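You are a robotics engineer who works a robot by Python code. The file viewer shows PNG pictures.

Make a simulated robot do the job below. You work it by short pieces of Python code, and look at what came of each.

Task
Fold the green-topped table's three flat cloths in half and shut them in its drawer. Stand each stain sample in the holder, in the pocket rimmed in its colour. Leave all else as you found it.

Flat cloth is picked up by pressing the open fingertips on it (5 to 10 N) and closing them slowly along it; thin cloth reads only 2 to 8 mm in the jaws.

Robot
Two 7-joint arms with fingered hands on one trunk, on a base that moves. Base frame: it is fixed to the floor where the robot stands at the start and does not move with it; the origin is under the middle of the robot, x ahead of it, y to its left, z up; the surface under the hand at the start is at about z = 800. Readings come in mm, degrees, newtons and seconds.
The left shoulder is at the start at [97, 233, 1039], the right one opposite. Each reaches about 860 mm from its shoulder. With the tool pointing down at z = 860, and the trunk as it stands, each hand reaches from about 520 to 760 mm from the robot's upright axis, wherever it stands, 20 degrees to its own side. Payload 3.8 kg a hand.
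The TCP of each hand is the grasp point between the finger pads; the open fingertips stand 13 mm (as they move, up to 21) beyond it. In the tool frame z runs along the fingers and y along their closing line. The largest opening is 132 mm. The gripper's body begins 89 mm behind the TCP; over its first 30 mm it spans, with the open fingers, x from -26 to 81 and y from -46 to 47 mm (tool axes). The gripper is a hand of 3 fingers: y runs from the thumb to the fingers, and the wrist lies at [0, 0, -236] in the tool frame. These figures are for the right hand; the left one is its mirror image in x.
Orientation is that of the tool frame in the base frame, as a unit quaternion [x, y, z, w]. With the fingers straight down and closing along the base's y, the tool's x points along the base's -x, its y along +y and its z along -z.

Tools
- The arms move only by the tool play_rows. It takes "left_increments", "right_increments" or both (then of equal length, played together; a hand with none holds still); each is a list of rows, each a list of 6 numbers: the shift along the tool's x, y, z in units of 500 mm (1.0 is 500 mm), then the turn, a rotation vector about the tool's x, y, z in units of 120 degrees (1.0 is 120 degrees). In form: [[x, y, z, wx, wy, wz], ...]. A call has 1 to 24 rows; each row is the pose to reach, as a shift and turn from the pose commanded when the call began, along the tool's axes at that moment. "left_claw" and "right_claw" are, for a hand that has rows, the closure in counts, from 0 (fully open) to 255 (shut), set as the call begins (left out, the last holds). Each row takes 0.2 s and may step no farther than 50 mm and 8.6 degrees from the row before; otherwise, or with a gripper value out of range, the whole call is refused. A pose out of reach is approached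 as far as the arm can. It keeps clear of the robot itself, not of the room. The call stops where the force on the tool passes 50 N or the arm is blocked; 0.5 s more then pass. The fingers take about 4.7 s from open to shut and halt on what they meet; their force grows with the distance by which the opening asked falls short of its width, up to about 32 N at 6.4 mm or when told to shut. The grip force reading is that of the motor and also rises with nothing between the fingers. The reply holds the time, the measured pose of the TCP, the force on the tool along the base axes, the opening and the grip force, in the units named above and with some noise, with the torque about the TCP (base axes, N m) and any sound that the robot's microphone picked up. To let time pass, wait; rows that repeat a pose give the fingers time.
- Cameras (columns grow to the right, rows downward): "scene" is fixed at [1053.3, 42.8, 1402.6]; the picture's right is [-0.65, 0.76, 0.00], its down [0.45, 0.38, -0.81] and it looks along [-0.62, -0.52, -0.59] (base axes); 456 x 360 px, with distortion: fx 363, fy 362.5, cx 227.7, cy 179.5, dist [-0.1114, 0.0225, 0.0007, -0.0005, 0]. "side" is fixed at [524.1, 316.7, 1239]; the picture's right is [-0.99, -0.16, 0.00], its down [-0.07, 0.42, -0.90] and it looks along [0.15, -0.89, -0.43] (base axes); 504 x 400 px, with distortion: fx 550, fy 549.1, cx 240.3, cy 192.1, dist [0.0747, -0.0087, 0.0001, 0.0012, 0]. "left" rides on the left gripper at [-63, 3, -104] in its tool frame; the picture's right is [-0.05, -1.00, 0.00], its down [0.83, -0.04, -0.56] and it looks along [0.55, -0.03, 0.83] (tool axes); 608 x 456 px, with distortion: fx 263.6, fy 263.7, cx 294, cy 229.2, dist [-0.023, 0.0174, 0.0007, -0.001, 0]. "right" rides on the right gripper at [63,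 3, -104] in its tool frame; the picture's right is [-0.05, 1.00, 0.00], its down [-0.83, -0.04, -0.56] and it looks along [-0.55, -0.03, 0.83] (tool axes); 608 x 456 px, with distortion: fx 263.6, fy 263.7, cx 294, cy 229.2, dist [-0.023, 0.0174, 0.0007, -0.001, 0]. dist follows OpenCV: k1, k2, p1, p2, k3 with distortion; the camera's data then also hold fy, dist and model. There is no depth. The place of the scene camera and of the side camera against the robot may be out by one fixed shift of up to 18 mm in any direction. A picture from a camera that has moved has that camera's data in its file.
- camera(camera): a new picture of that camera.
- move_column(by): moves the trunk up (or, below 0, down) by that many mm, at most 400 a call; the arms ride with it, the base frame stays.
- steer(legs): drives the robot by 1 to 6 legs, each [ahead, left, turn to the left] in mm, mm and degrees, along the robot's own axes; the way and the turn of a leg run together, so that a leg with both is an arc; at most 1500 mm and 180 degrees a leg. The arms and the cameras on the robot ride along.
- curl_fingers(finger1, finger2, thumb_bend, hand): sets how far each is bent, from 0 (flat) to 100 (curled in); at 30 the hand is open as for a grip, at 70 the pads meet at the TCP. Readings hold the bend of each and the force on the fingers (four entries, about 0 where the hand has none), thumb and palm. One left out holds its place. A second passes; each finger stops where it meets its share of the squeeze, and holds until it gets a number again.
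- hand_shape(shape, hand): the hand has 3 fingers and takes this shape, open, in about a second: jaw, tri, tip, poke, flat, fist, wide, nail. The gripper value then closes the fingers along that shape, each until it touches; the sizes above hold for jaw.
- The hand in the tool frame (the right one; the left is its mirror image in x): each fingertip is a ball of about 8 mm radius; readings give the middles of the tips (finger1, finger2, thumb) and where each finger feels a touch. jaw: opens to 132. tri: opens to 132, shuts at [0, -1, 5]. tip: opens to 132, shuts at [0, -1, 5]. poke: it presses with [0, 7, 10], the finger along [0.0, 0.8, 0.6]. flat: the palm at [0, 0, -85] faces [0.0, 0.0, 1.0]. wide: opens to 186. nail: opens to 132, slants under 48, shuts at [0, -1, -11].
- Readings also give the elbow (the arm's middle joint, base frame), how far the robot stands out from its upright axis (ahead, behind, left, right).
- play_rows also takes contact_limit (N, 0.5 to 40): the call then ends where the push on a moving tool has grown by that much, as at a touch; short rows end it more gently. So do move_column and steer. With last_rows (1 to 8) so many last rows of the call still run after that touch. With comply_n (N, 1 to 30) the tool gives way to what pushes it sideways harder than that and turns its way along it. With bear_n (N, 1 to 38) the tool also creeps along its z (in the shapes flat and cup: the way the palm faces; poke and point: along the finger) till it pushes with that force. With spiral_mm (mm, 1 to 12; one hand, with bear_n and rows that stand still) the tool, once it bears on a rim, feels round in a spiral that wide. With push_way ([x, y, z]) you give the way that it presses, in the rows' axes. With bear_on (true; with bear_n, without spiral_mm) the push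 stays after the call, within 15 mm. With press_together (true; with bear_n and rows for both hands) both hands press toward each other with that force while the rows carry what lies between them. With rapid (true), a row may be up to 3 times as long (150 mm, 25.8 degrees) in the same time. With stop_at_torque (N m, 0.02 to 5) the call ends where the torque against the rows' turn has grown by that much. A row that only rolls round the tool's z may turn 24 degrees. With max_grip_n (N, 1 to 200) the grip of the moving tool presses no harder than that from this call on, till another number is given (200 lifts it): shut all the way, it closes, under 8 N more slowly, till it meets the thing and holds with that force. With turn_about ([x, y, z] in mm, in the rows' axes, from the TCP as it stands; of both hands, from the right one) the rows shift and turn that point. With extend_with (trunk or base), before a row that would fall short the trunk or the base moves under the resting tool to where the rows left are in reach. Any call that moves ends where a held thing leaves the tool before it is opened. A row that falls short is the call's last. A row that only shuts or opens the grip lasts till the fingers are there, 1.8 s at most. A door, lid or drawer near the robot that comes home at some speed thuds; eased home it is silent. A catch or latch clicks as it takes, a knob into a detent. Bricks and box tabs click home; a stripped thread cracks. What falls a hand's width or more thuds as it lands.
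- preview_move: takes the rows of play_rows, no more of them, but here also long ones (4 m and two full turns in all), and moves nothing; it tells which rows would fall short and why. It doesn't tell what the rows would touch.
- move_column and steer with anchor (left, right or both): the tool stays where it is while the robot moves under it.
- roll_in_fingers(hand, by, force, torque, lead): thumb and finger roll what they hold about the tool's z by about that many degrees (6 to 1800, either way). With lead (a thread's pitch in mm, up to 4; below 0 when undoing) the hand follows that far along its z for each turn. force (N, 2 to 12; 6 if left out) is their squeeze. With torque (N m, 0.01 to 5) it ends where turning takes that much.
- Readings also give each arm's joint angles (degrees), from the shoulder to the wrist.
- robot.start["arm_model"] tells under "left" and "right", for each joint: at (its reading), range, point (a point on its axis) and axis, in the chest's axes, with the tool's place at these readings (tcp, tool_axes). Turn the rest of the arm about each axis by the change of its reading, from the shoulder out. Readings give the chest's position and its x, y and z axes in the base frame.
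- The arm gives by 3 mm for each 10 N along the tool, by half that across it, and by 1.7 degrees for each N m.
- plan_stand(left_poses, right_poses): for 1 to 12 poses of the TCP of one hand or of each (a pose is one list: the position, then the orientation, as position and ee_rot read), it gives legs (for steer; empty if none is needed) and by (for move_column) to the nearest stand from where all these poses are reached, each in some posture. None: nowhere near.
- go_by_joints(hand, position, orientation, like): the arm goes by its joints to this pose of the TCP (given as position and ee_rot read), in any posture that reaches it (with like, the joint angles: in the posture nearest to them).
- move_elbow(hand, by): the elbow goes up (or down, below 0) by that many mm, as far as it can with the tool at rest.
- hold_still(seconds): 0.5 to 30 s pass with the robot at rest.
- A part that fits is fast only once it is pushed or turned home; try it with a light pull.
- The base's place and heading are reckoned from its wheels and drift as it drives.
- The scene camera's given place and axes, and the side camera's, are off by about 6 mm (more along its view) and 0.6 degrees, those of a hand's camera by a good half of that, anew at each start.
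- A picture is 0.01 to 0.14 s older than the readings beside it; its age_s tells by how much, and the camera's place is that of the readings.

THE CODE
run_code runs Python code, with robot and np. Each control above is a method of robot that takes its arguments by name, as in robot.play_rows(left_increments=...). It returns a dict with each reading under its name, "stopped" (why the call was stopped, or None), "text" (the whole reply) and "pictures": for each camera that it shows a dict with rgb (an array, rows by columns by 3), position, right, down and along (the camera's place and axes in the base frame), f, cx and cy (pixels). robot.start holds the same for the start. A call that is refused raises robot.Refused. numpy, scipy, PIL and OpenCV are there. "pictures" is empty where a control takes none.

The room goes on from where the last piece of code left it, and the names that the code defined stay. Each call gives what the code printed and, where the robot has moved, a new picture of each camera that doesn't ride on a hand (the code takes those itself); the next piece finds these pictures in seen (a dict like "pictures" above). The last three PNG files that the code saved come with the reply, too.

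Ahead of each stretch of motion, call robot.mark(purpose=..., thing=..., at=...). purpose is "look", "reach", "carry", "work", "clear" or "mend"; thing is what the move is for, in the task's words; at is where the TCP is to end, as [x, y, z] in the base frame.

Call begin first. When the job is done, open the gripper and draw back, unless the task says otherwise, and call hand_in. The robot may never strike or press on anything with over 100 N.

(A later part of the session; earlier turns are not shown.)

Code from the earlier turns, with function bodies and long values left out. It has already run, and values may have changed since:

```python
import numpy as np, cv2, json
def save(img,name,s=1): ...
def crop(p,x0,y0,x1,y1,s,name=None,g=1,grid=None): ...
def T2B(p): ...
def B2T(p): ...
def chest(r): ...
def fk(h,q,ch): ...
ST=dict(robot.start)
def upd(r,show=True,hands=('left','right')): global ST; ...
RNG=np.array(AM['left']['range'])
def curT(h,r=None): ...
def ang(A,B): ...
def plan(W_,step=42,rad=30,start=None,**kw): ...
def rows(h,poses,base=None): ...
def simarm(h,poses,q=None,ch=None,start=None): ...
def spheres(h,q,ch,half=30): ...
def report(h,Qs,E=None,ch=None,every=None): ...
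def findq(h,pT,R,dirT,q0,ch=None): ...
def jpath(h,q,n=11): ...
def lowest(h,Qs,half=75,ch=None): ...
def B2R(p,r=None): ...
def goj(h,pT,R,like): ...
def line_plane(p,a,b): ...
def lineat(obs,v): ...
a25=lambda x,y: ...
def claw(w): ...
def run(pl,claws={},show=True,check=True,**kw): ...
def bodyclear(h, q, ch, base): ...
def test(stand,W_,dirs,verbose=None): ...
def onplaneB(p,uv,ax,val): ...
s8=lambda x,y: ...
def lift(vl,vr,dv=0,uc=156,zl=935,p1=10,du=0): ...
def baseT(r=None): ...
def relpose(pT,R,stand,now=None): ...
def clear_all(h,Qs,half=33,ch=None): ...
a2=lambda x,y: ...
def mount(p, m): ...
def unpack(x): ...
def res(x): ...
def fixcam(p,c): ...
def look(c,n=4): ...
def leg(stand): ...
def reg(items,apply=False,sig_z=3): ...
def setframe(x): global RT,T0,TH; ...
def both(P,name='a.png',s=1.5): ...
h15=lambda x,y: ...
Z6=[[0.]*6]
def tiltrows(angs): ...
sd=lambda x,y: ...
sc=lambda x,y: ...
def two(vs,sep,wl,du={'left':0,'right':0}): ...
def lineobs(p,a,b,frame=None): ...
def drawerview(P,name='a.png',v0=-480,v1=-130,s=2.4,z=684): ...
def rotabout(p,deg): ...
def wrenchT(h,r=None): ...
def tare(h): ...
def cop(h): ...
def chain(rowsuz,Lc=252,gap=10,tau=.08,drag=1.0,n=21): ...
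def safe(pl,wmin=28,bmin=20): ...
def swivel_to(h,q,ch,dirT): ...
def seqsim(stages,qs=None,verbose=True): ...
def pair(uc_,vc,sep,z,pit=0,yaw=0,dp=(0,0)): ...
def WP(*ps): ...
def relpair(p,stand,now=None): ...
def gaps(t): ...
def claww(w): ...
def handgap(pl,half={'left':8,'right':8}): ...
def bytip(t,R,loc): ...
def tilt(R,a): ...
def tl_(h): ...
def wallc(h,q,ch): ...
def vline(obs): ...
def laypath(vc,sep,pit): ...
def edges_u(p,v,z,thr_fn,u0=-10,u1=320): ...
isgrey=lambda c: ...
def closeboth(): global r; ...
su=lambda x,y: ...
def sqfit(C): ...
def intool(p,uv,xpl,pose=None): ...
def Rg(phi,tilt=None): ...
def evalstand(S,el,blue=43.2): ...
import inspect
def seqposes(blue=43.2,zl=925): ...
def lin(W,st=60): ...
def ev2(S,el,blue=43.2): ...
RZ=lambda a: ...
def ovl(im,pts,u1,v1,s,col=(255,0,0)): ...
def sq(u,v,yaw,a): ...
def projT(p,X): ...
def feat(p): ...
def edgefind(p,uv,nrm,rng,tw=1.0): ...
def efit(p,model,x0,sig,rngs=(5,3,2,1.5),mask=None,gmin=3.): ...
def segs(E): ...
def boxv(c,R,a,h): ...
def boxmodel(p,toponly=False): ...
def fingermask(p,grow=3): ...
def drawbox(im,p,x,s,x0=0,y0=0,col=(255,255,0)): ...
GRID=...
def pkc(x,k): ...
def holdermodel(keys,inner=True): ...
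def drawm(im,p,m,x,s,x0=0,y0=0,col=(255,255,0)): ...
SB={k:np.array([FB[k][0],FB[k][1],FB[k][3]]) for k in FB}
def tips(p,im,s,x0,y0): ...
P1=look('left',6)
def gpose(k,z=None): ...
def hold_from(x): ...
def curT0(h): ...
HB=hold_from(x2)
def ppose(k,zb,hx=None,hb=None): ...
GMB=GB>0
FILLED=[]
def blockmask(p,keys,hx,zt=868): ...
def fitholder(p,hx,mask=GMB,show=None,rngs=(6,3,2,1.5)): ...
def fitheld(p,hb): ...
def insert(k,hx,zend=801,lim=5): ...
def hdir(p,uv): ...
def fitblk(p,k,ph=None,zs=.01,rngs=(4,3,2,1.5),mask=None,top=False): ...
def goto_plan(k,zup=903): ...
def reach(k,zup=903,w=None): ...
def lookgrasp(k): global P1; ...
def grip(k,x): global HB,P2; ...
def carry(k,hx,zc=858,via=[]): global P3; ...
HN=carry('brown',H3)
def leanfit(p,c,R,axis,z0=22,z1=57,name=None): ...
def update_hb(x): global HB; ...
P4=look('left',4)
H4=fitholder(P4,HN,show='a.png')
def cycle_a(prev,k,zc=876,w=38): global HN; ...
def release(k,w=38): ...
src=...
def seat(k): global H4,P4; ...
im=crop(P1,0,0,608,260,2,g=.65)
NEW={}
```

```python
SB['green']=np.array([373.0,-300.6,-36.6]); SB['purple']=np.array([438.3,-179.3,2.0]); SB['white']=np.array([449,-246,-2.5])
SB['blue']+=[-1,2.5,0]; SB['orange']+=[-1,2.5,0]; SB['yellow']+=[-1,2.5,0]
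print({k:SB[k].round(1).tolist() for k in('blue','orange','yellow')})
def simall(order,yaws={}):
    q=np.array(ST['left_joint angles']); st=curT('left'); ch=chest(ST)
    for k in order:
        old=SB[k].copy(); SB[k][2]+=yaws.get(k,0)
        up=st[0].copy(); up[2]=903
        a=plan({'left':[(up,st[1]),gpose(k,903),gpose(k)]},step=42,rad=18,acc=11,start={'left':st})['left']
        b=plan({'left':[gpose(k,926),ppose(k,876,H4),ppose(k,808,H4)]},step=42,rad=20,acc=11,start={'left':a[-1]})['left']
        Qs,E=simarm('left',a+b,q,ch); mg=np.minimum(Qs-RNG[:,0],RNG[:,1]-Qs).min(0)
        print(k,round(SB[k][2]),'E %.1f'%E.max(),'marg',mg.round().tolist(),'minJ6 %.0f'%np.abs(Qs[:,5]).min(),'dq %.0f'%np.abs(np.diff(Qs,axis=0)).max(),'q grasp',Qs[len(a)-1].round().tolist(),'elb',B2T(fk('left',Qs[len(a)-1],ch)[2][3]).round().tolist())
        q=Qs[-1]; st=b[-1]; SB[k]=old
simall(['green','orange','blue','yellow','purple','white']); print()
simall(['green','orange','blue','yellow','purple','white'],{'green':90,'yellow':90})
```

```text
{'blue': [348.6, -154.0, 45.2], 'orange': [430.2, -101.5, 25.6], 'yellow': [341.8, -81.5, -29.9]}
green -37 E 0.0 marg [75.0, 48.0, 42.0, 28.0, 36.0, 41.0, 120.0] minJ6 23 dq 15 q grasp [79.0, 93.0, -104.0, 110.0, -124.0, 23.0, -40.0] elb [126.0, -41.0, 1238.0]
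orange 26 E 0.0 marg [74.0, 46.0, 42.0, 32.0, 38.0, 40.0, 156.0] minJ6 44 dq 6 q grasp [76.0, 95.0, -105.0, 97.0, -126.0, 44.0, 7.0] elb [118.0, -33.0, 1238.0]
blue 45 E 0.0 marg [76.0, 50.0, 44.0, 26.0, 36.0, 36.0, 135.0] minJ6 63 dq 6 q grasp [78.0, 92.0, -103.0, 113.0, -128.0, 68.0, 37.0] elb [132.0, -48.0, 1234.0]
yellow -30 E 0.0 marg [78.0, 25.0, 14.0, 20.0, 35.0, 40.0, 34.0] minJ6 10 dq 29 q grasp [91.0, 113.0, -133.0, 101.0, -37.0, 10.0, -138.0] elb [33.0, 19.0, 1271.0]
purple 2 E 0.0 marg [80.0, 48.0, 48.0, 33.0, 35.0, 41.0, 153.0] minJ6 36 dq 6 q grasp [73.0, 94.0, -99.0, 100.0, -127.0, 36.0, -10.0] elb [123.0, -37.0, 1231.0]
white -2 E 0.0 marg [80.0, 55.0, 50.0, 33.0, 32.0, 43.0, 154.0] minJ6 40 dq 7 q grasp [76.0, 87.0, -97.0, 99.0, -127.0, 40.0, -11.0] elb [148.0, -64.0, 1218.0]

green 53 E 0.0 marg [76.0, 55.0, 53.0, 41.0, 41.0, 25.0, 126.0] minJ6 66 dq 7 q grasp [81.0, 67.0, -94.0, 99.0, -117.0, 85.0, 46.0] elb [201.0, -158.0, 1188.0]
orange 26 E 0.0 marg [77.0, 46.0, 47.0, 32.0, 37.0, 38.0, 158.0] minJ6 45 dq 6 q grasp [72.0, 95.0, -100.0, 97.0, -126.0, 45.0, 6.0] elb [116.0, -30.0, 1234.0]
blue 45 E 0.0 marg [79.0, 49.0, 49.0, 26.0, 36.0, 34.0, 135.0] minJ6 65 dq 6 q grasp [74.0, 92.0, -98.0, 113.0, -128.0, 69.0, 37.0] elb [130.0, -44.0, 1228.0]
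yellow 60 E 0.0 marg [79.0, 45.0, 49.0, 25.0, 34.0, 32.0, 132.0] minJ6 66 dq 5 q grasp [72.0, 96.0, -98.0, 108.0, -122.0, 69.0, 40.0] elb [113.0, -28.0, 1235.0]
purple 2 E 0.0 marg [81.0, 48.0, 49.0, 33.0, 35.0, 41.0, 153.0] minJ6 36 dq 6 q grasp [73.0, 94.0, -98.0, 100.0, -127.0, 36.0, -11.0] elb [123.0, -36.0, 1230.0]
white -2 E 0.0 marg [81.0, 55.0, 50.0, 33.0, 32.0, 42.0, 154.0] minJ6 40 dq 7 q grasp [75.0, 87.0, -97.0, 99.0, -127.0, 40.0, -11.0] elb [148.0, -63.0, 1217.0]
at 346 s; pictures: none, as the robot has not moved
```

```python
SB['yellow'][2]+=90
src=inspect.getsource(grip).replace("ZG+np.clip(x[2]-859.1,-2,2)*.6","ZG+.4").replace("HB=hold_from(x2)","x2[2]=859.5; HB=hold_from(x2)"); exec(src)
cycle_a('red','green',862)
```

```text
released 37.4 None [0.0, 0.1, -0.1]
left n 14 walls {'right': (110, 'fing', 0), 'back': (90, 'fing', 13)} min joint margin [ 77.  50.  42.  28.  36.  41. 124.] err 0.0 max dq 13 end q [  79.   93. -104.  110. -124.   23.  -40.] elbow [ 126.  -42. 1238.]
t 351.1 stopped: None | base [63.4, -509.5, -51.5] chest [55.8, -495.2, 1180.7] pitch 8.1 out [500.0, 280.0, 610.0, 360.0] trunk [-477.0, 4.0]
  left T [ 371.4 -299.6  850.1] F [-0.2  0.  -0.2] w 37.4 g 0.0 elb [ 125.1  -40.8 1237.9] q [78.1, 93.2, -104.3, 110.5, -124.3, 22.8, -39.8]
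green [373.54, -300.33, 860.69, -36.99] d [0.5, 0.3, -0.4] n 36 mad 0.19 inl 0.92
grip w 24.6 f [5.0, 5.4, 0.0, 0.0, 10.6, 0.0] F [-0.1, 0.4, 0.1] None
in grip [373.84, -299.69, 861.73, -37.53] moved [0.3, 0.64, 1.04, -0.54] 36 mad 0.10
HB [-5.75, 0.24, -7.47]
left n 13 walls {'right': (162, 'fing', 12), 'back': (55, 'fing', 10)} min joint margin [ 77.  49.  42.  29.  40.  47. 122.] err 0.0 max dq 12 end q [  92.   41.  -94.   76. -119.   67.    3.] elbow [ 213. -316. 1189.]
t 355.3 stopped: None | base [63.4, -509.5, -51.5] chest [56.4, -495.7, 1180.0] pitch 8.3 out [670.0, 280.0, 410.0, 360.0] trunk [-477.0, 4.0]
  left T [ 421.3 -584.7  887.7] F [ 0.1 -0.2 -0.3] w 24.6 g 11.8 elb [ 213.9 -315.8 1189.9] q [92.3, 41.0, -93.8, 76.6, -118.7, 66.9, 2.3]
   left_touch [[-11.8, 14.7, 5.3], [11.2, 13.7, 4.8], [0.4, -13.8, 4.2]]
holder [394.17, -582.82, 828.25, -1.0, 57.52, 55.63, 43.85, 29.45] n 168 mad 0.09 inl 0.99
held: expected [422.07, -584.5, 897.09] -1.32 seen [421.12, -584.39, 900.78, -0.83] n 36 mad 0.20 inl 0.83
pocket - foot [1.26, 1.21, -8.35] lean [-0.   0.4 -1.3]
held: expected [422.07, -584.5, 897.09] -1.32 seen [421.12, -584.39, 900.78, -0.83] n 36 mad 0.20 inl 0.83
  lean toward [-0.07, 1.0] 0.95 deg shift -6.7 widen -0.1 n 48 mad 0.08
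  lean toward [0.88, 0.48] 0.95 deg shift 0.7 widen 0.9 n 48 mad 0.01
at 355 s; pictures: scene, side, g.png, a.png, b.png
```

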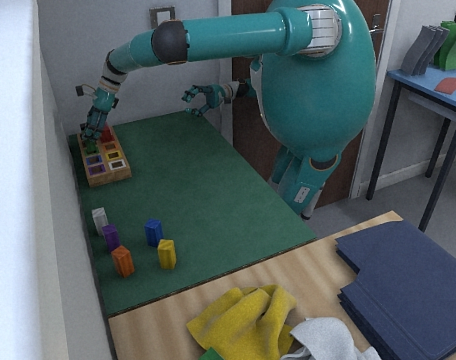

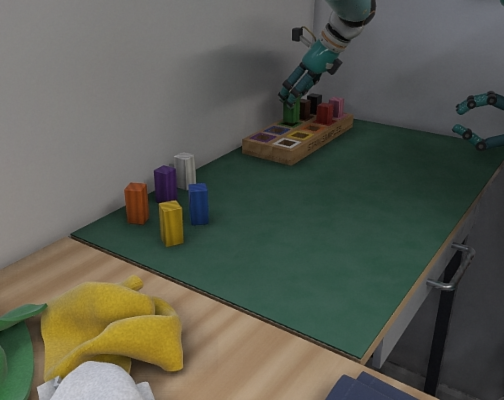

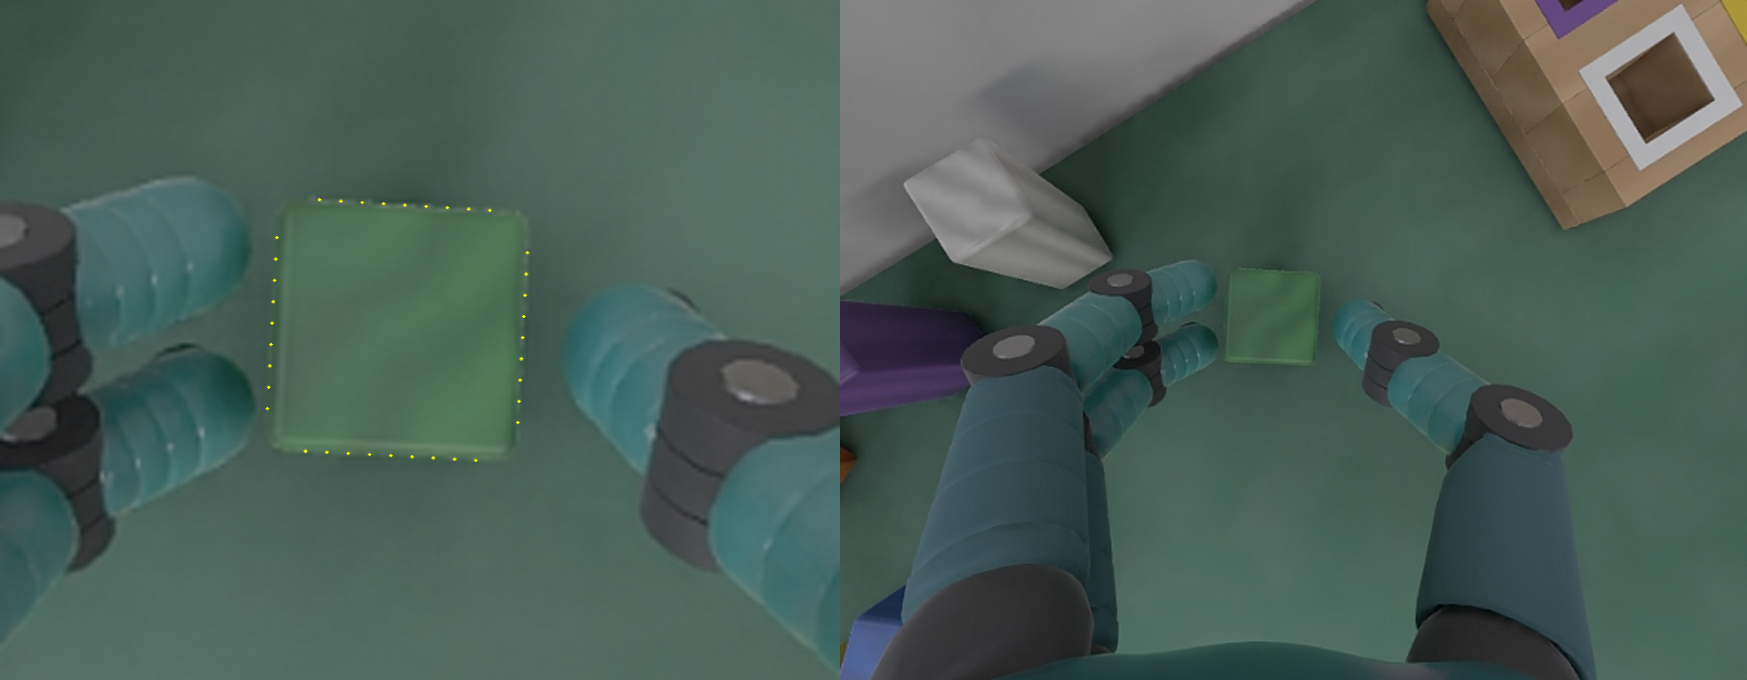

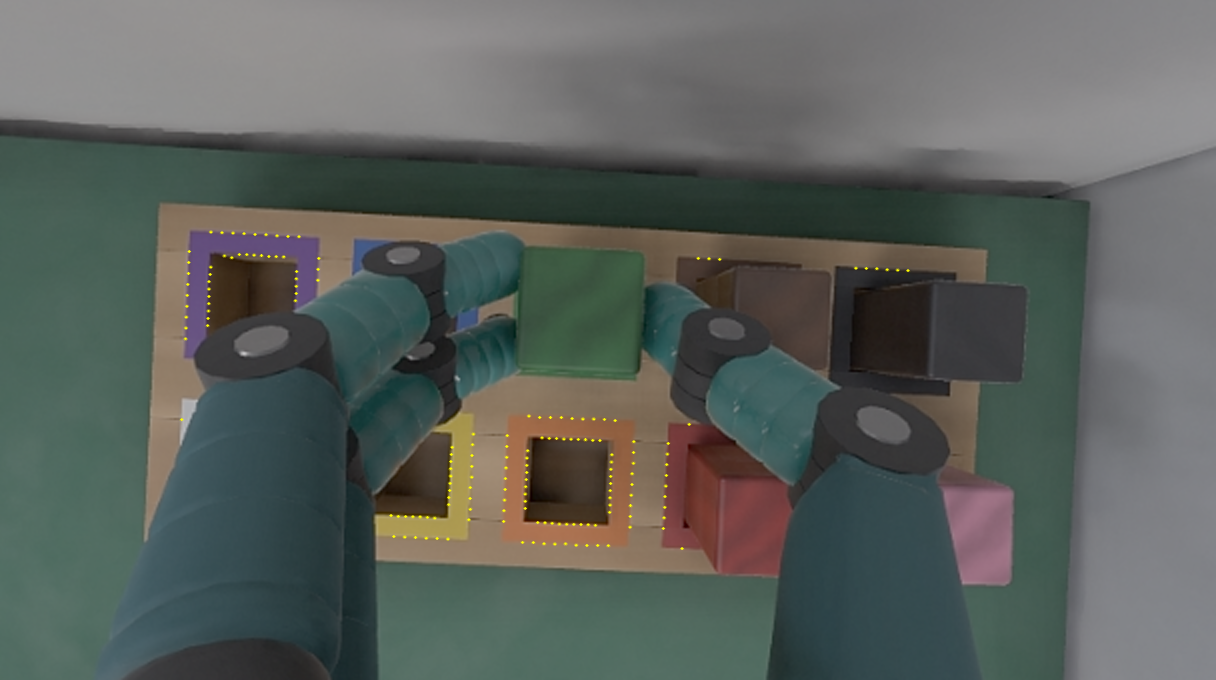

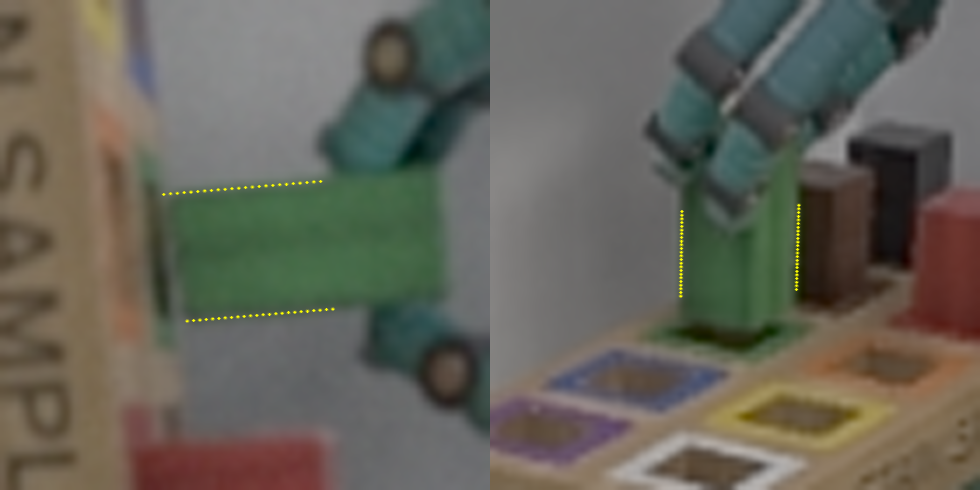

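```python
def nudge_hb(du,dv):
    global HB
    R=curT0('left')[1]; HB=(HB[0]+R.T@np.array([du,dv,0.]),HB[1])
nudge_hb(.6,-.5)
seat('green')
```

```text
t 357.6 stopped: stopped in row 8 (left hand): the force on the tool changed by as much as was asked; the commanded pose now lies on the row's line, as far along as the tool got | base [63.4, -509.5, -51.5] chest [56.3, -495.7, 1179.9] pitch 8.3 out [670.0, 280.0, 410.0, 360.0] trunk [-477.0, 4.0]
  left T [ 422.1 -583.7  859.4] F [ 0.4 -0.4  1.4] w 23.8 g 12.5 elb [ 213.  -318.4 1173.1] q [89.8, 39.5, -94.7, 75.0, -121.5, 64.6, 3.9]
   left_touch [[-11.9, 13.8, 5.2], [10.7, 14.4, 5.3], [-0.7, -14.7, 4.3]]
bottom [ 422.6 -584.1  808.3] depth 20.0 pocket [ 422.9 -583.3  828.2]
[4.8, 5.5, 0.0, 0.0, 10.7, 0.0]
holder [394.09, -582.74, 828.19, -0.98, 57.52, 55.62, 43.77, 29.45] n 226 mad 0.15 inl 0.98
at 358 s; pictures: scene, side, s.png
```

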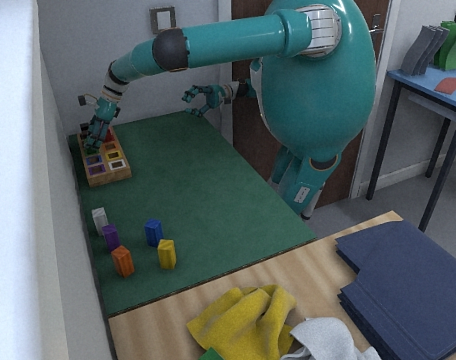

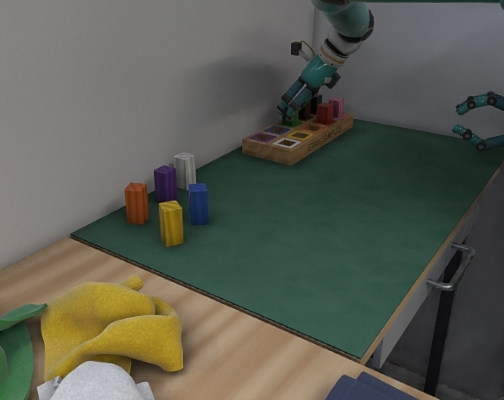

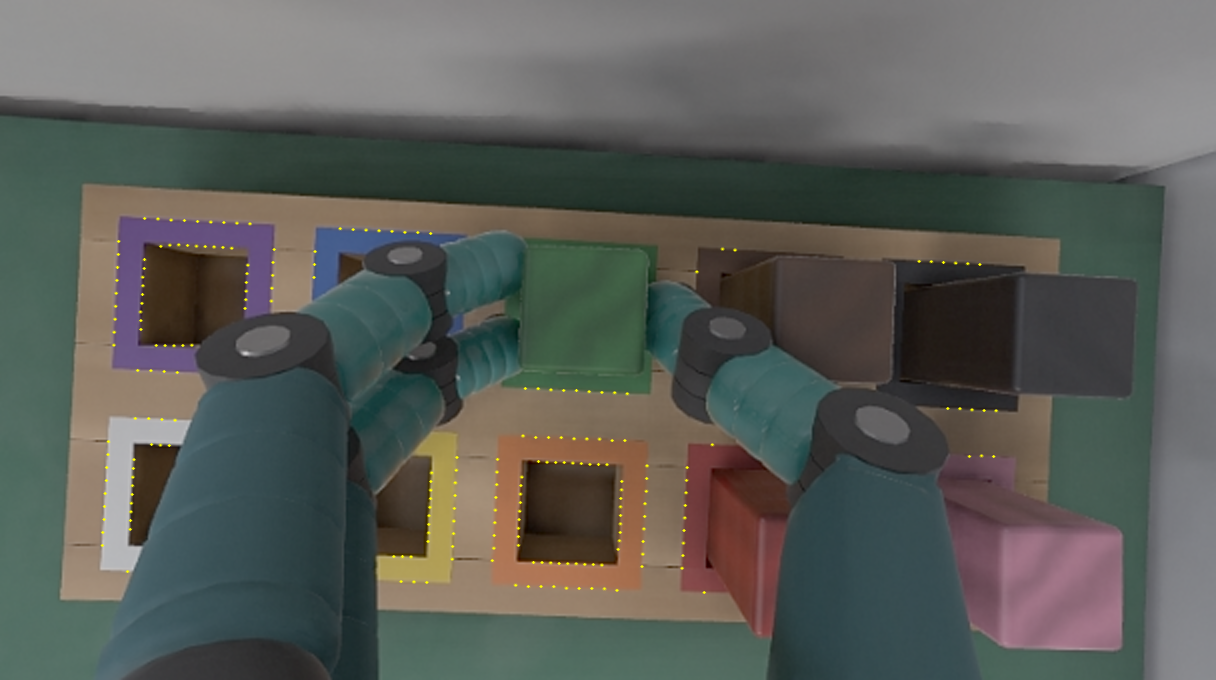

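```python
cycle_a('green','blue',860)
PB=P1
```

```text
released 37.4 None [0.1, 0.2, 0.1]
left n 16 walls {'right': (165, 'fing', 0), 'back': (54, 'fing', 0)} min joint margin [ 77.  51.  44.  27.  36.  38. 135.] err 0.0 max dq 7 end q [  78.   92. -103.  113. -128.   68.   37.] elbow [ 132.  -47. 1233.]
t 362.9 stopped: None | base [63.4, -509.5, -51.5] chest [55.9, -494.9, 1180.7] pitch 8.1 out [450.0, 280.0, 610.0, 360.0] trunk [-477.0, 4.0]
  left T [ 347.4 -154.2  850.3] F [ 0.1 -0.3 -0.1] w 37.4 g 0.0 elb [ 130.6  -46.1 1233.1] q [77.1, 91.6, -102.0, 113.6, -128.2, 68.4, 37.4]
blue [347.97, -154.43, 860.41, 44.56] d [-0.7, -0.5, -0.7] n 34 mad 0.05 inl 1.00
grip w 23.8 f [5.2, 6.0, 0.0, 0.1, 11.0, 0.0] F [0.1, -0.2, 0.0] None
in grip [346.86, -153.55, 860.69, 44.15] moved [-1.11, 0.88, 0.27, -0.42] 36 mad 0.14
HB [-5.88, 1.3, -6.9]
left n 15 walls {'right': (217, 'fing', 14), 'back': (55, 'fing', 14)} min joint margin [ 78.  51.  45.  27.  37.  39. 136.] err 0.0 max dq 5 end q [  90.   50.  -94.   86. -122.   66.    4.] elbow [ 217. -263. 1198.]
t 367.7 stopped: None | base [63.4, -509.5, -51.5] chest [56.2, -495.2, 1180.4] pitch 8.2 out [650.0, 280.0, 460.0, 360.0] trunk [-477.0, 4.0]
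  left T [ 422.4 -529.   889. ] F [ 0.   0.1 -0.1] w 23.8 g 12.0 elb [ 218.1 -262.2 1200. ] q [90.9, 50.4, -94.7, 86.9, -121.5, 65.8, 4.9]
   left_touch [[-11.7, 15.1, 4.5], [11.9, 14.7, 4.5], [-0.3, -12.9, 4.9]]
holder [393.86, -582.41, 828.61, -0.89, 57.52, 55.62, 43.75, 29.4] n 183 mad 0.12 inl 1.00
held: expected [423.56, -527.72, 897.99] -1.07 seen [423.19, -528.06, 900.86, -1.37] n 36 mad 0.22 inl 0.83
pocket - foot [-0.15, 0.81, -8.88] lean [-0.3 -0.1 -1.1]
held: expected [423.56, -527.72, 897.99] -1.07 seen [423.19, -528.06, 900.86, -1.37] n 36 mad 0.22 inl 0.83
  lean toward [-0.19, 0.98] 0.82 deg shift -6.0 widen -1.7 n 48 mad 0.07
  lean toward [0.86, 0.5] 0.84 deg shift 0.1 widen 1.1 n 48 mad 0.02
at 368 s; pictures: scene, side, g.png, a.png, b.png
```

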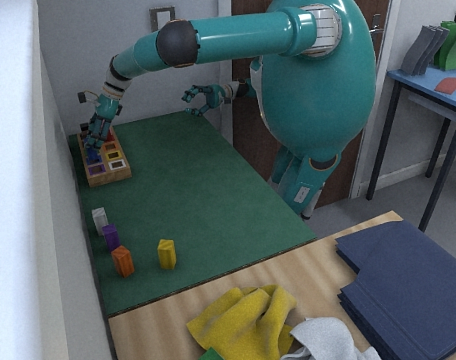

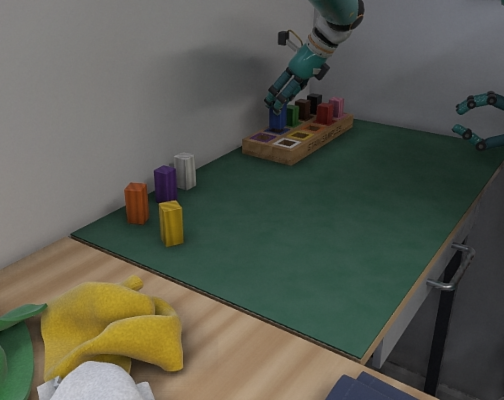

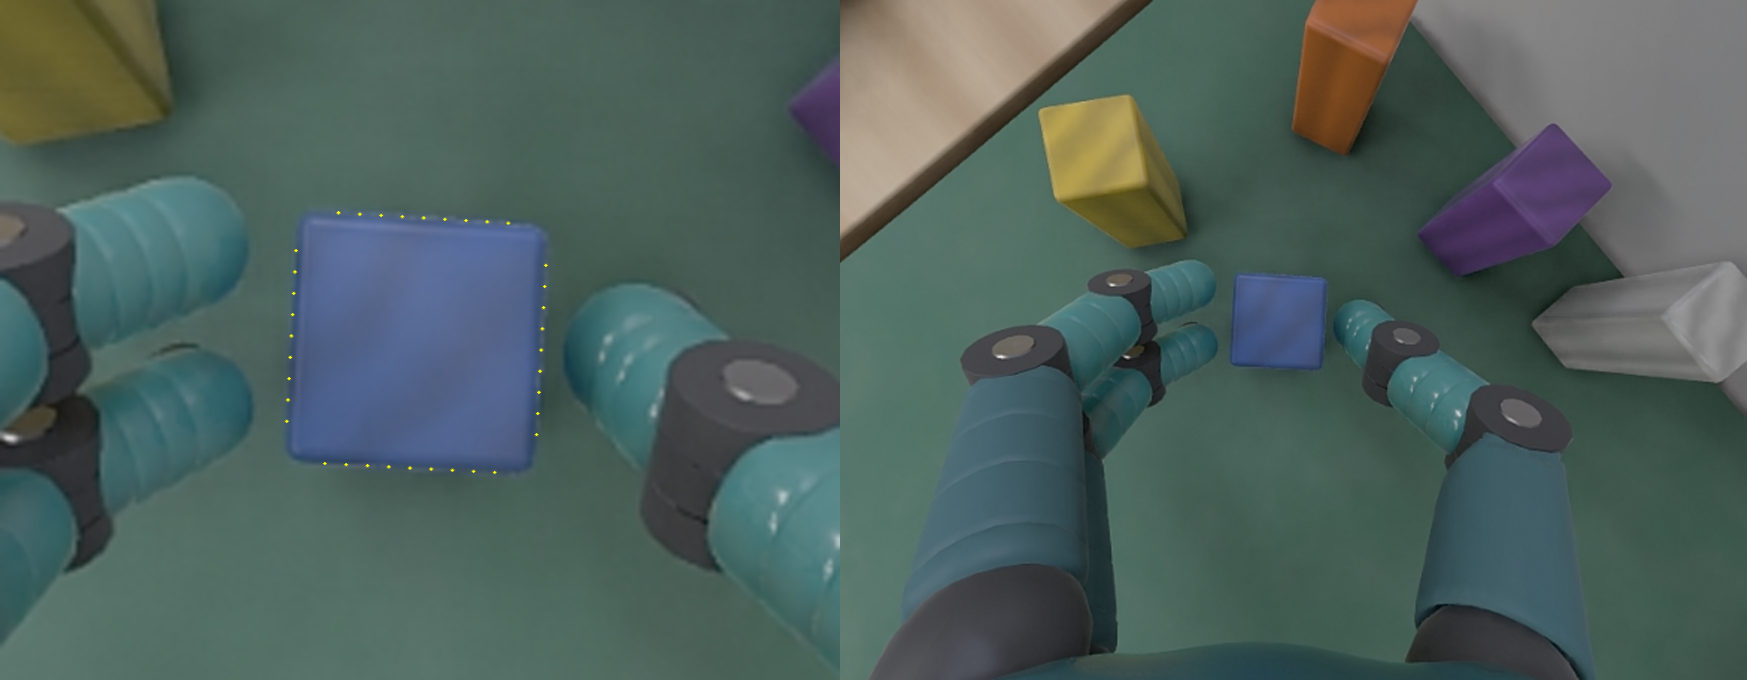

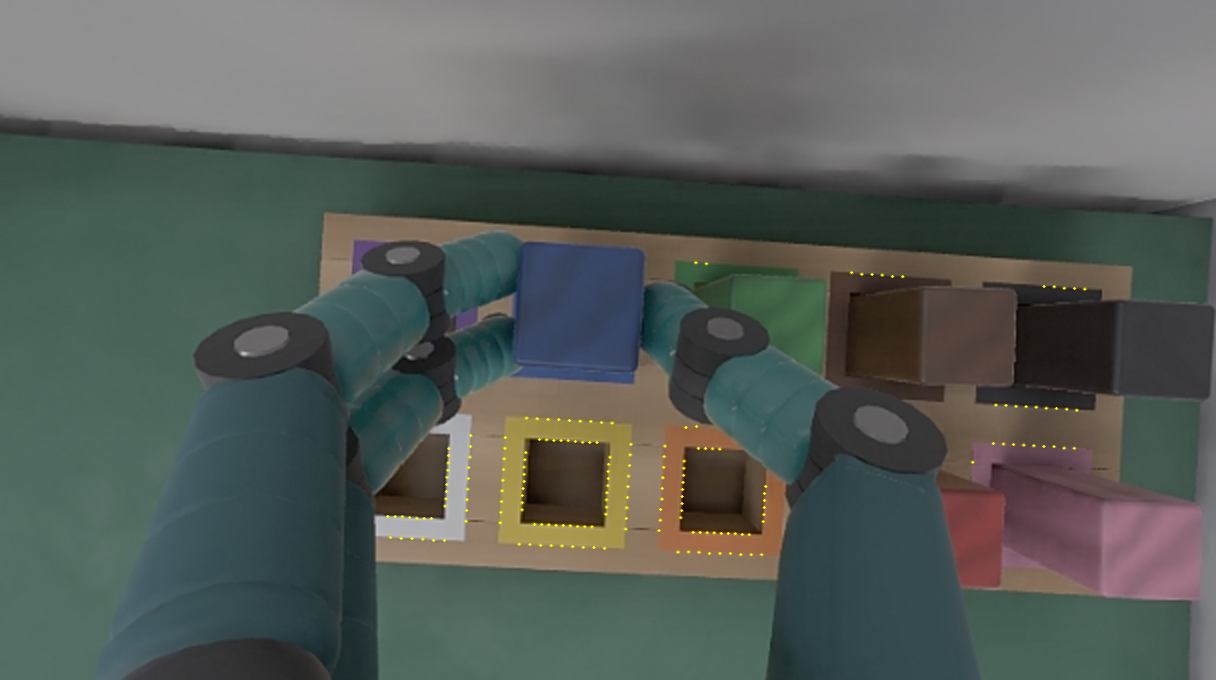

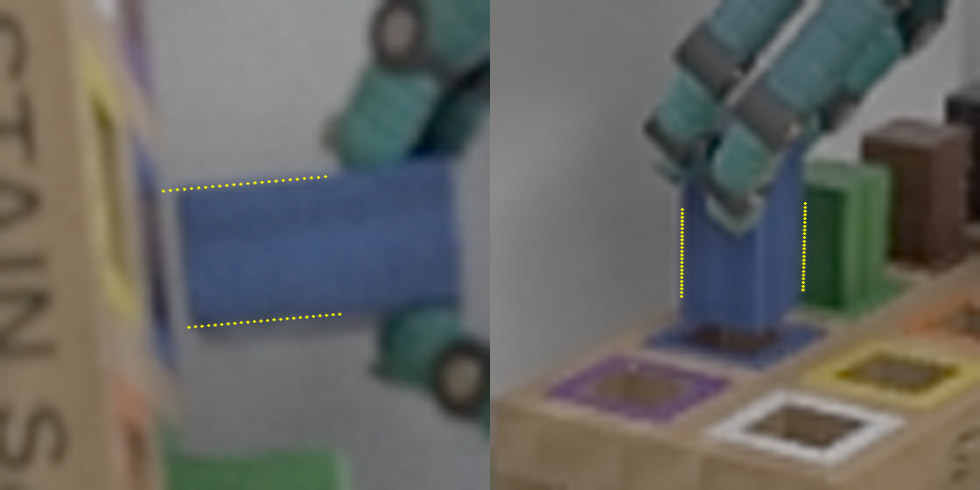

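```python
nudge_hb(-.1,-.6)
seat('blue')
im=crop(PB,0,0,608,280,2,g=.65)
for k in('orange','yellow','purple','white'):
    x,inf=fitblk(PB,k,zs=2,rngs=(7,4,3,2,1.5),mask=GMB); drawbox(im,PB,x,2); NEW[k]=x
save(im,'a.png')
```

```text
t 370.0 stopped: stopped in row 8 (left hand): the force on the tool changed by as much as was asked; the commanded pose now lies on the row's line, as far along as the tool got | base [63.4, -509.5, -51.5] chest [56.0, -495.1, 1180.3] pitch 8.2 out [650.0, 280.0, 450.0, 360.0] trunk [-478.0, 4.0]
  left T [ 422.9 -528.1  859.7] F [0.  0.7 1.1] w 24.6 g 11.5 elb [ 217.8 -269.  1181.8] q [88.2, 48.3, -95.4, 84.4, -124.1, 64.3, 6.2]
   left_touch [[-10.7, 13.6, 3.6], [12.0, 13.7, 4.2], [0.0, -14.5, 4.3]]
bottom [ 423.9 -527.8  808.2] depth 20.4 pocket [ 423.5 -527.2  828.6]
[6.5, 6.3, 0.0, 0.0, 12.1, 0.0]
holder [393.77, -582.42, 828.39, -0.91, 57.53, 55.62, 43.74, 29.49] n 191 mad 0.12 inl 0.99
orange [428.58, -103.44, 859.86, 22.76] d [-1.6, -2.0, -2.9] n 44 mad 0.33 inl 0.75
yellow [342.37, -81.54, 858.4, 58.16] d [0.6, -0.1, -2.0] n 72 mad 0.18 inl 0.74
purple [436.35, -178.94, 858.37, 2.2] d [-2.0, 0.4, 0.2] n 72 mad 0.14 inl 0.81
white [449.84, -246.46, 855.08, -2.47] d [0.8, -0.5, 0.0] n 56 mad 0.17 inl 0.95
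at 370 s; pictures: scene, side, s.png, a.png
```

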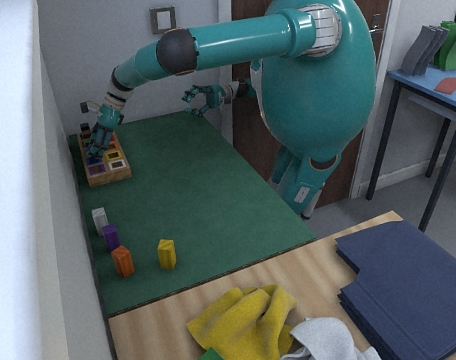

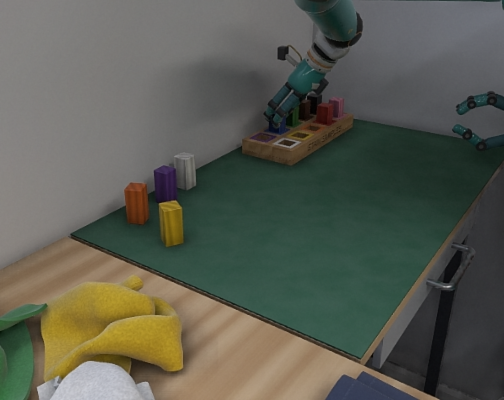

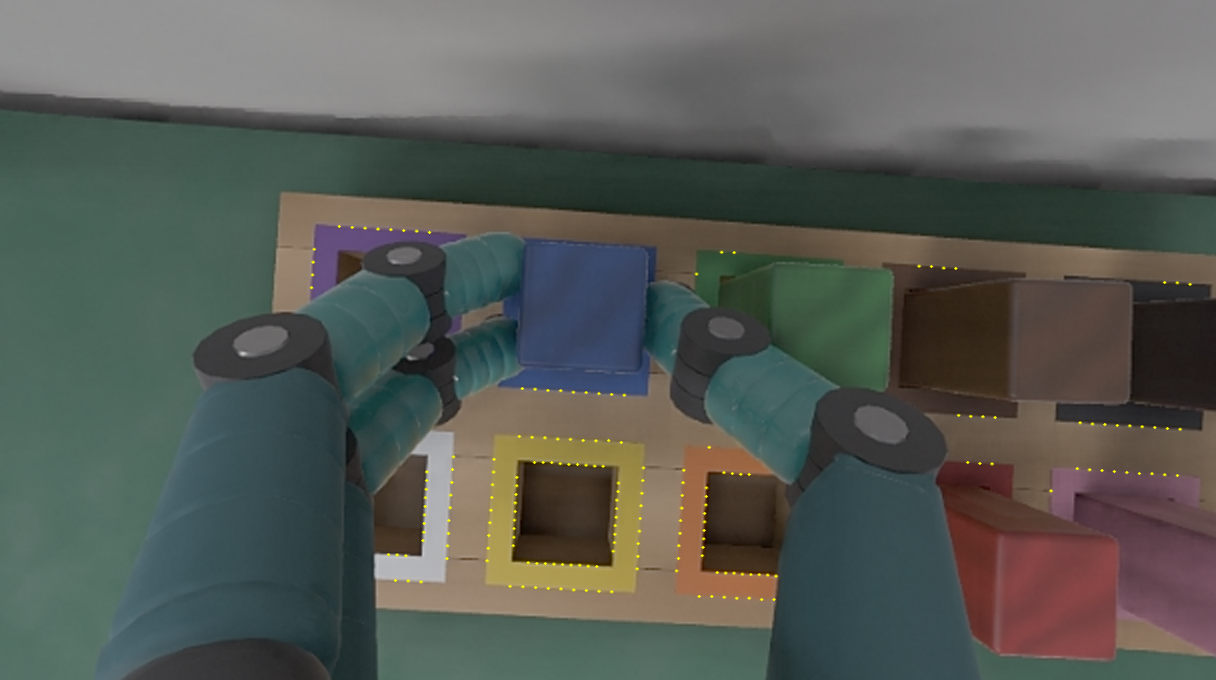

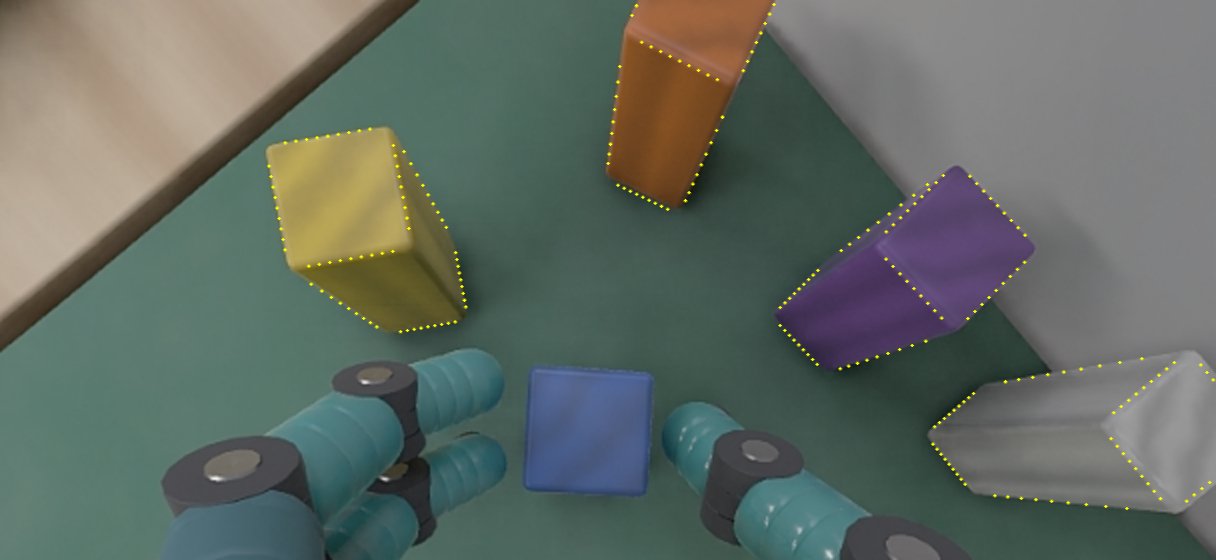

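```python
SB['orange']=np.array([429.5,-102.3,23.5]); SB['yellow']=np.array([342.2,-81.5,58.5]); SB['purple']=np.array([437.5,-179.2,2.2]); SB['white']=np.array([449,-246,-2.5])
cycle_a('blue','orange',880)
PO=P1
```

```text
released 38.6 None [0.0, -0.1, -0.1]
left n 16 walls {'right': (221, 'fing', 0), 'back': (47, 'fing', 15)} min joint margin [ 79.  47.  44.  38.  38.  48. 164.] err 0.0 max dq 6 end q [  75.   96. -103.   98. -126.   43.    5.] elbow [ 115.  -30. 1238.]
t 375.4 stopped: None | base [63.4, -509.5, -51.5] chest [56.0, -495.1, 1180.5] pitch 8.1 out [480.0, 280.0, 660.0, 360.0] trunk [-478.0, 4.0]
  left T [ 428.1 -102.   851.7] F [ 0.  -0.1  0.1] w 37.8 g 0.1 elb [ 113.9  -28.3 1236.8] q [73.2, 95.8, -101.2, 97.8, -126.0, 43.7, 4.8]
orange [430.81, -100.76, 860.8, 23.05] d [1.3, 1.5, -0.5] n 36 mad 0.08 inl 1.00
grip w 24.2 f [4.6, 5.5, 0.0, 0.1, 10.1, 0.1] F [0.0, -0.3, -0.4] None
in grip [431.11, -99.9, 861.06, 23.98] moved [0.3, 0.86, 0.26, 0.93] 36 mad 0.12
HB [-6.58, 0.79, -6.81]
left n 18 walls {'right': (164, 'fing', 17), 'back': (46, 'fing', 2)} min joint margin [ 76.  45.  46.  32.  39.  39. 160.] err 0.0 max dq 6 end q [  91.   44.  -92.   91. -124.   73.   12.] elbow [ 216. -299. 1189.]
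t 380.6 stopped: None | base [63.4, -509.5, -51.5] chest [56.1, -495.2, 1180.4] pitch 8.1 out [620.0, 280.0, 420.0, 360.0] trunk [-478.0, 4.0]
  left T [ 363.  -583.3  889.7] F [ 0.1  0.4 -0.4] w 23.8 g 12.0 elb [ 215.9 -300.7 1193.9] q [92.0, 43.6, -93.0, 91.1, -123.2, 72.7, 12.2]
   left_touch [[-12.1, 14.7, 5.2], [10.6, 14.5, 5.6], [-0.9, -12.3, 4.3]]
holder [393.93, -583.05, 828.31, -0.96, 57.53, 55.62, 43.7, 29.22] n 192 mad 0.11 inl 0.99
held: expected [364.87, -582.55, 899.0] -0.81 seen [364.77, -582.6, 899.53, -1.01] n 36 mad 0.18 inl 0.89
pocket - foot [0.25, 0.12, -10.19] lean [-0.1 -0.1 -0.8]
held: expected [364.87, -582.55, 899.0] -0.81 seen [364.77, -582.6, 899.53, -1.01] n 36 mad 0.18 inl 0.89
  lean toward [-0.09, 1.0] 0.87 deg shift -6.1 widen -0.1 n 48 mad 0.05
  lean toward [0.9, 0.44] -0.47 deg shift 0.8 widen 1.3 n 48 mad 0.07
at 381 s; pictures: scene, side, g.png, a.png, b.png
```

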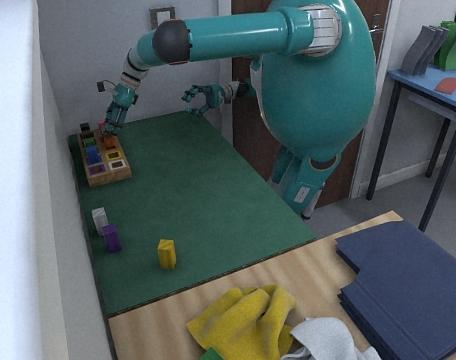

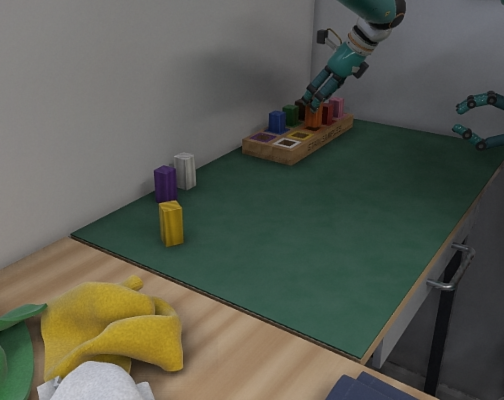

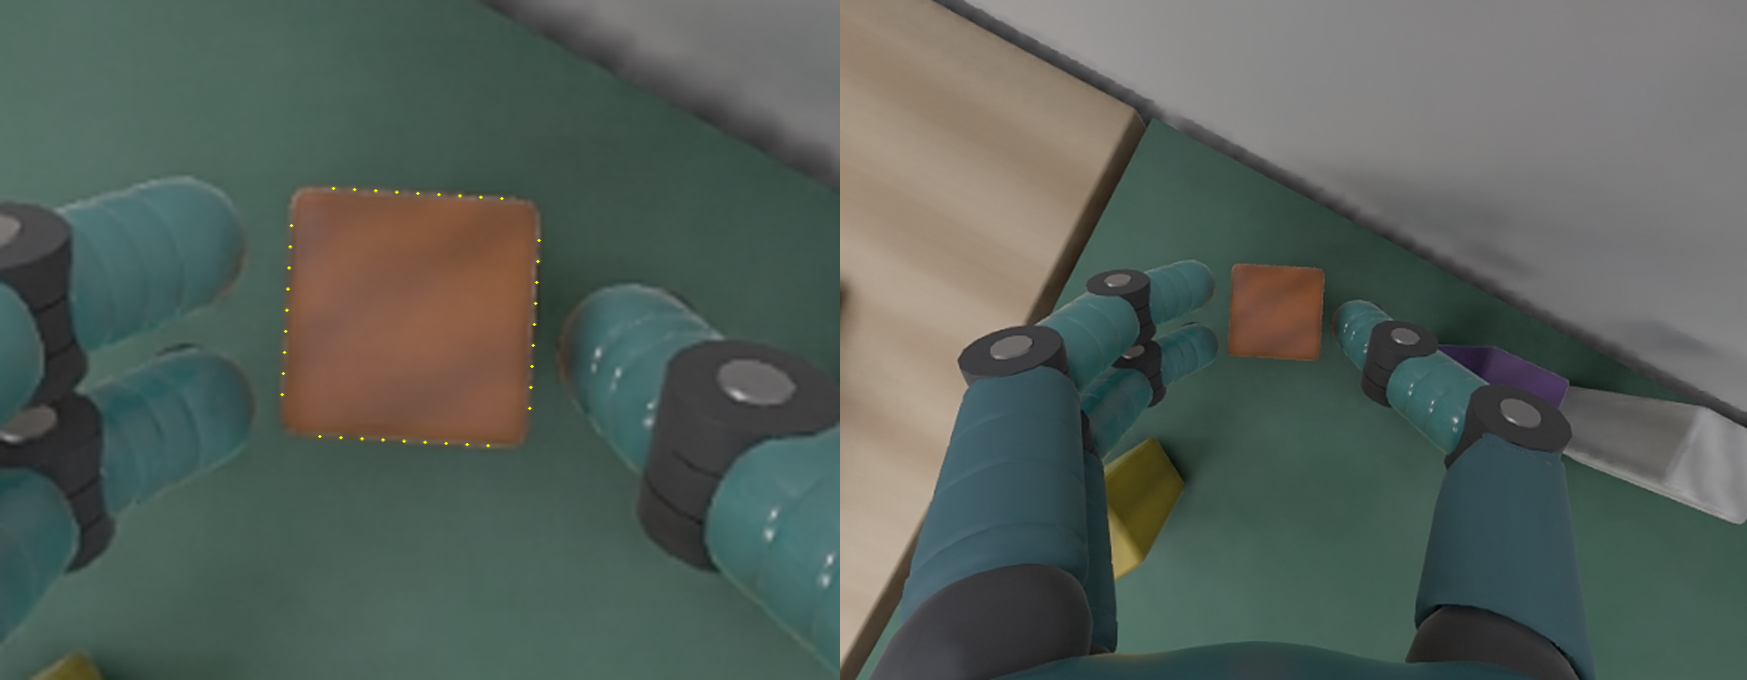

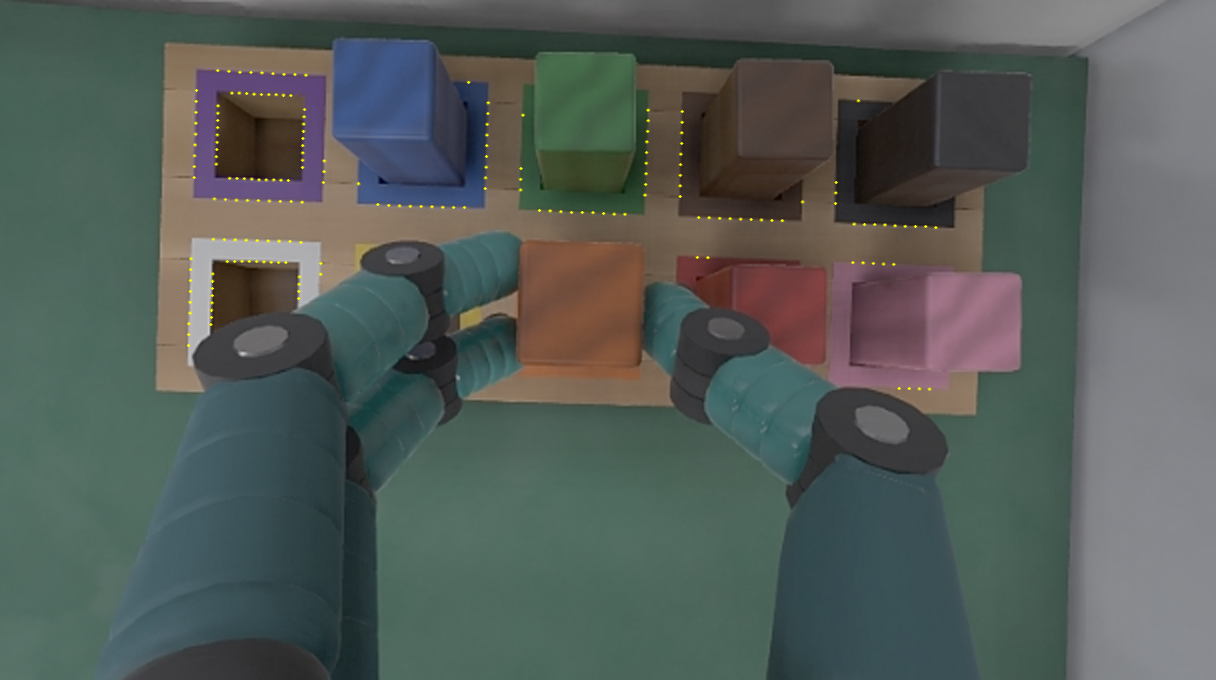

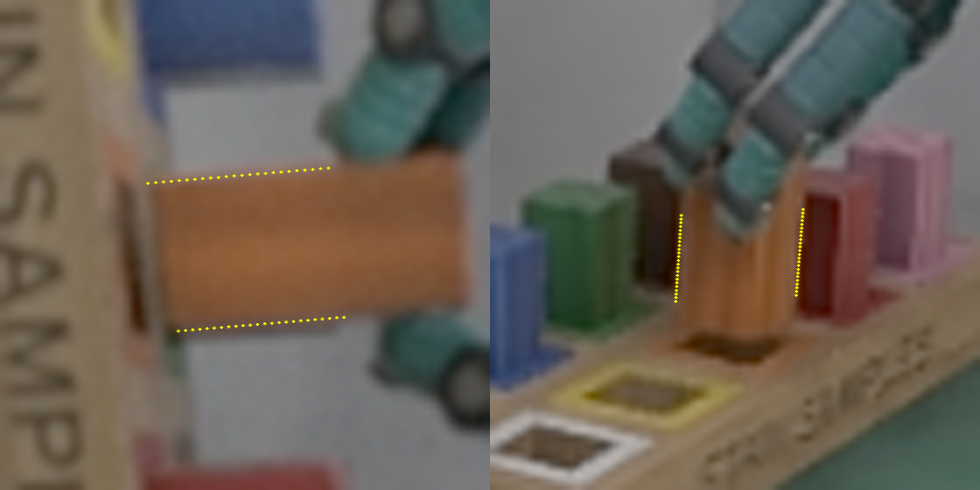

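```python
nudge_hb(.2,-.6)
seat('orange')
cycle_a('orange','yellow',860)
```

```text
t 382.8 stopped: stopped in row 8 (left hand): the force on the tool changed by as much as was asked; the commanded pose now lies on the row's line, as far along as the tool got | base [63.4, -509.5, -51.5] chest [56.0, -495.2, 1180.3] pitch 8.2 out [620.0, 280.0, 420.0, 360.0] trunk [-478.0, 4.0]
  left T [ 363.9 -582.5  859.9] F [ 0.1 -0.   1. ] w 24.2 g 11.5 elb [ 214.6 -304.7 1176.1] q [89.2, 41.9, -93.9, 88.9, -125.8, 70.8, 13.1]
   left_touch [[-12.4, 15.4, 4.8], [11.6, 14.0, 4.7], [-0.4, -12.3, 4.2]]
bottom [ 365.9 -582.6  808.7] depth 19.6 pocket [ 365.2 -582.6  828.3]
[5.4, 6.1, 0.1, 0.1, 11.7, 0.0]
holder [393.71, -583.01, 828.25, -0.96, 57.53, 55.62, 43.76, 29.31] n 221 mad 0.14 inl 1.00
released 36.7 None [0.2, 0.0, -0.2]
left n 18 walls {'right': (168, 'fing', 1), 'back': (113, 'fing', 1)} min joint margin [ 78.  46.  45.  26.  39.  34. 133.] err 0.0 max dq 5 end q [  74.   96. -102.  108. -123.   67.   39.] elbow [ 113.  -28. 1239.]
t 388.8 stopped: None | base [63.4, -509.5, -51.5] chest [56.0, -495.0, 1180.6] pitch 8.1 out [420.0, 280.0, 620.0, 360.0] trunk [-478.0, 4.0]
  left T [341.  -82.  849.9] F [ 0.7 -0.1 -0.3] w 36.7 g 0.1 elb [ 112.8  -28.9 1240.1] q [74.7, 96.1, -102.2, 108.2, -122.5, 67.0, 39.3]
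yellow [341.82, -80.59, 861.32, 58.25] d [-0.4, 0.9, -0.3] n 36 mad 0.07 inl 1.00
grip w 24.2 f [5.2, 5.9, 0.0, 0.0, 11.0, 0.0] F [0.1, -0.4, -0.5] None
in grip [341.76, -81.13, 861.99, 58.47] moved [-0.06, -0.54, 0.66, 0.22] 36 mad 0.07
HB [-6.13, 0.02, -7.23]
left n 16 walls {'right': (220, 'fing', 15), 'back': (112, 'fing', 14)} min joint margin [ 78.  46.  45.  25.  38.  36. 134.] err 0.0 max dq 5 end q [  90.   53.  -94.  100. -126.   72.   14.] elbow [ 217. -249. 1201.]
t 393.7 stopped: None | base [63.4, -509.5, -51.5] chest [55.8, -494.8, 1180.9] pitch 8.0 out [600.0, 280.0, 470.0, 360.0] trunk [-478.0, 4.0]
  left T [ 365.  -527.2  888.1] F [ 0.   0.2 -0.2] w 23.4 g 12.3 elb [ 216.8 -249.8 1199.9] q [89.7, 52.4, -93.4, 99.7, -125.6, 72.2, 13.5]
   left_touch [[-11.4, 14.1, 5.2], [11.3, 12.6, 4.3], [0.8, -15.0, 3.5]]
holder [393.74, -582.78, 828.61, -0.96, 57.53, 55.62, 43.67, 29.19] n 160 mad 0.07 inl 1.00
held: expected [366.21, -527.24, 897.5] -0.85 seen [366.62, -527.93, 899.22, -0.07] n 36 mad 0.20 inl 0.94
pocket - foot [-0.28, 0.38, -8.39] lean [ 0.2  0.  -0.8]
held: expected [366.21, -527.24, 897.5] -0.85 seen [366.62, -527.93, 899.22, -0.07] n 36 mad 0.20 inl 0.94
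  lean toward [-0.22, 0.98] 0.40 deg shift -7.2 widen 0.9 n 48 mad 0.07
  lean toward [0.89, 0.46] -0.70 deg shift 0.7 widen 1.4 n 48 mad 0.06
at 394 s; pictures: scene, side, g.png, a.png, b.png
```

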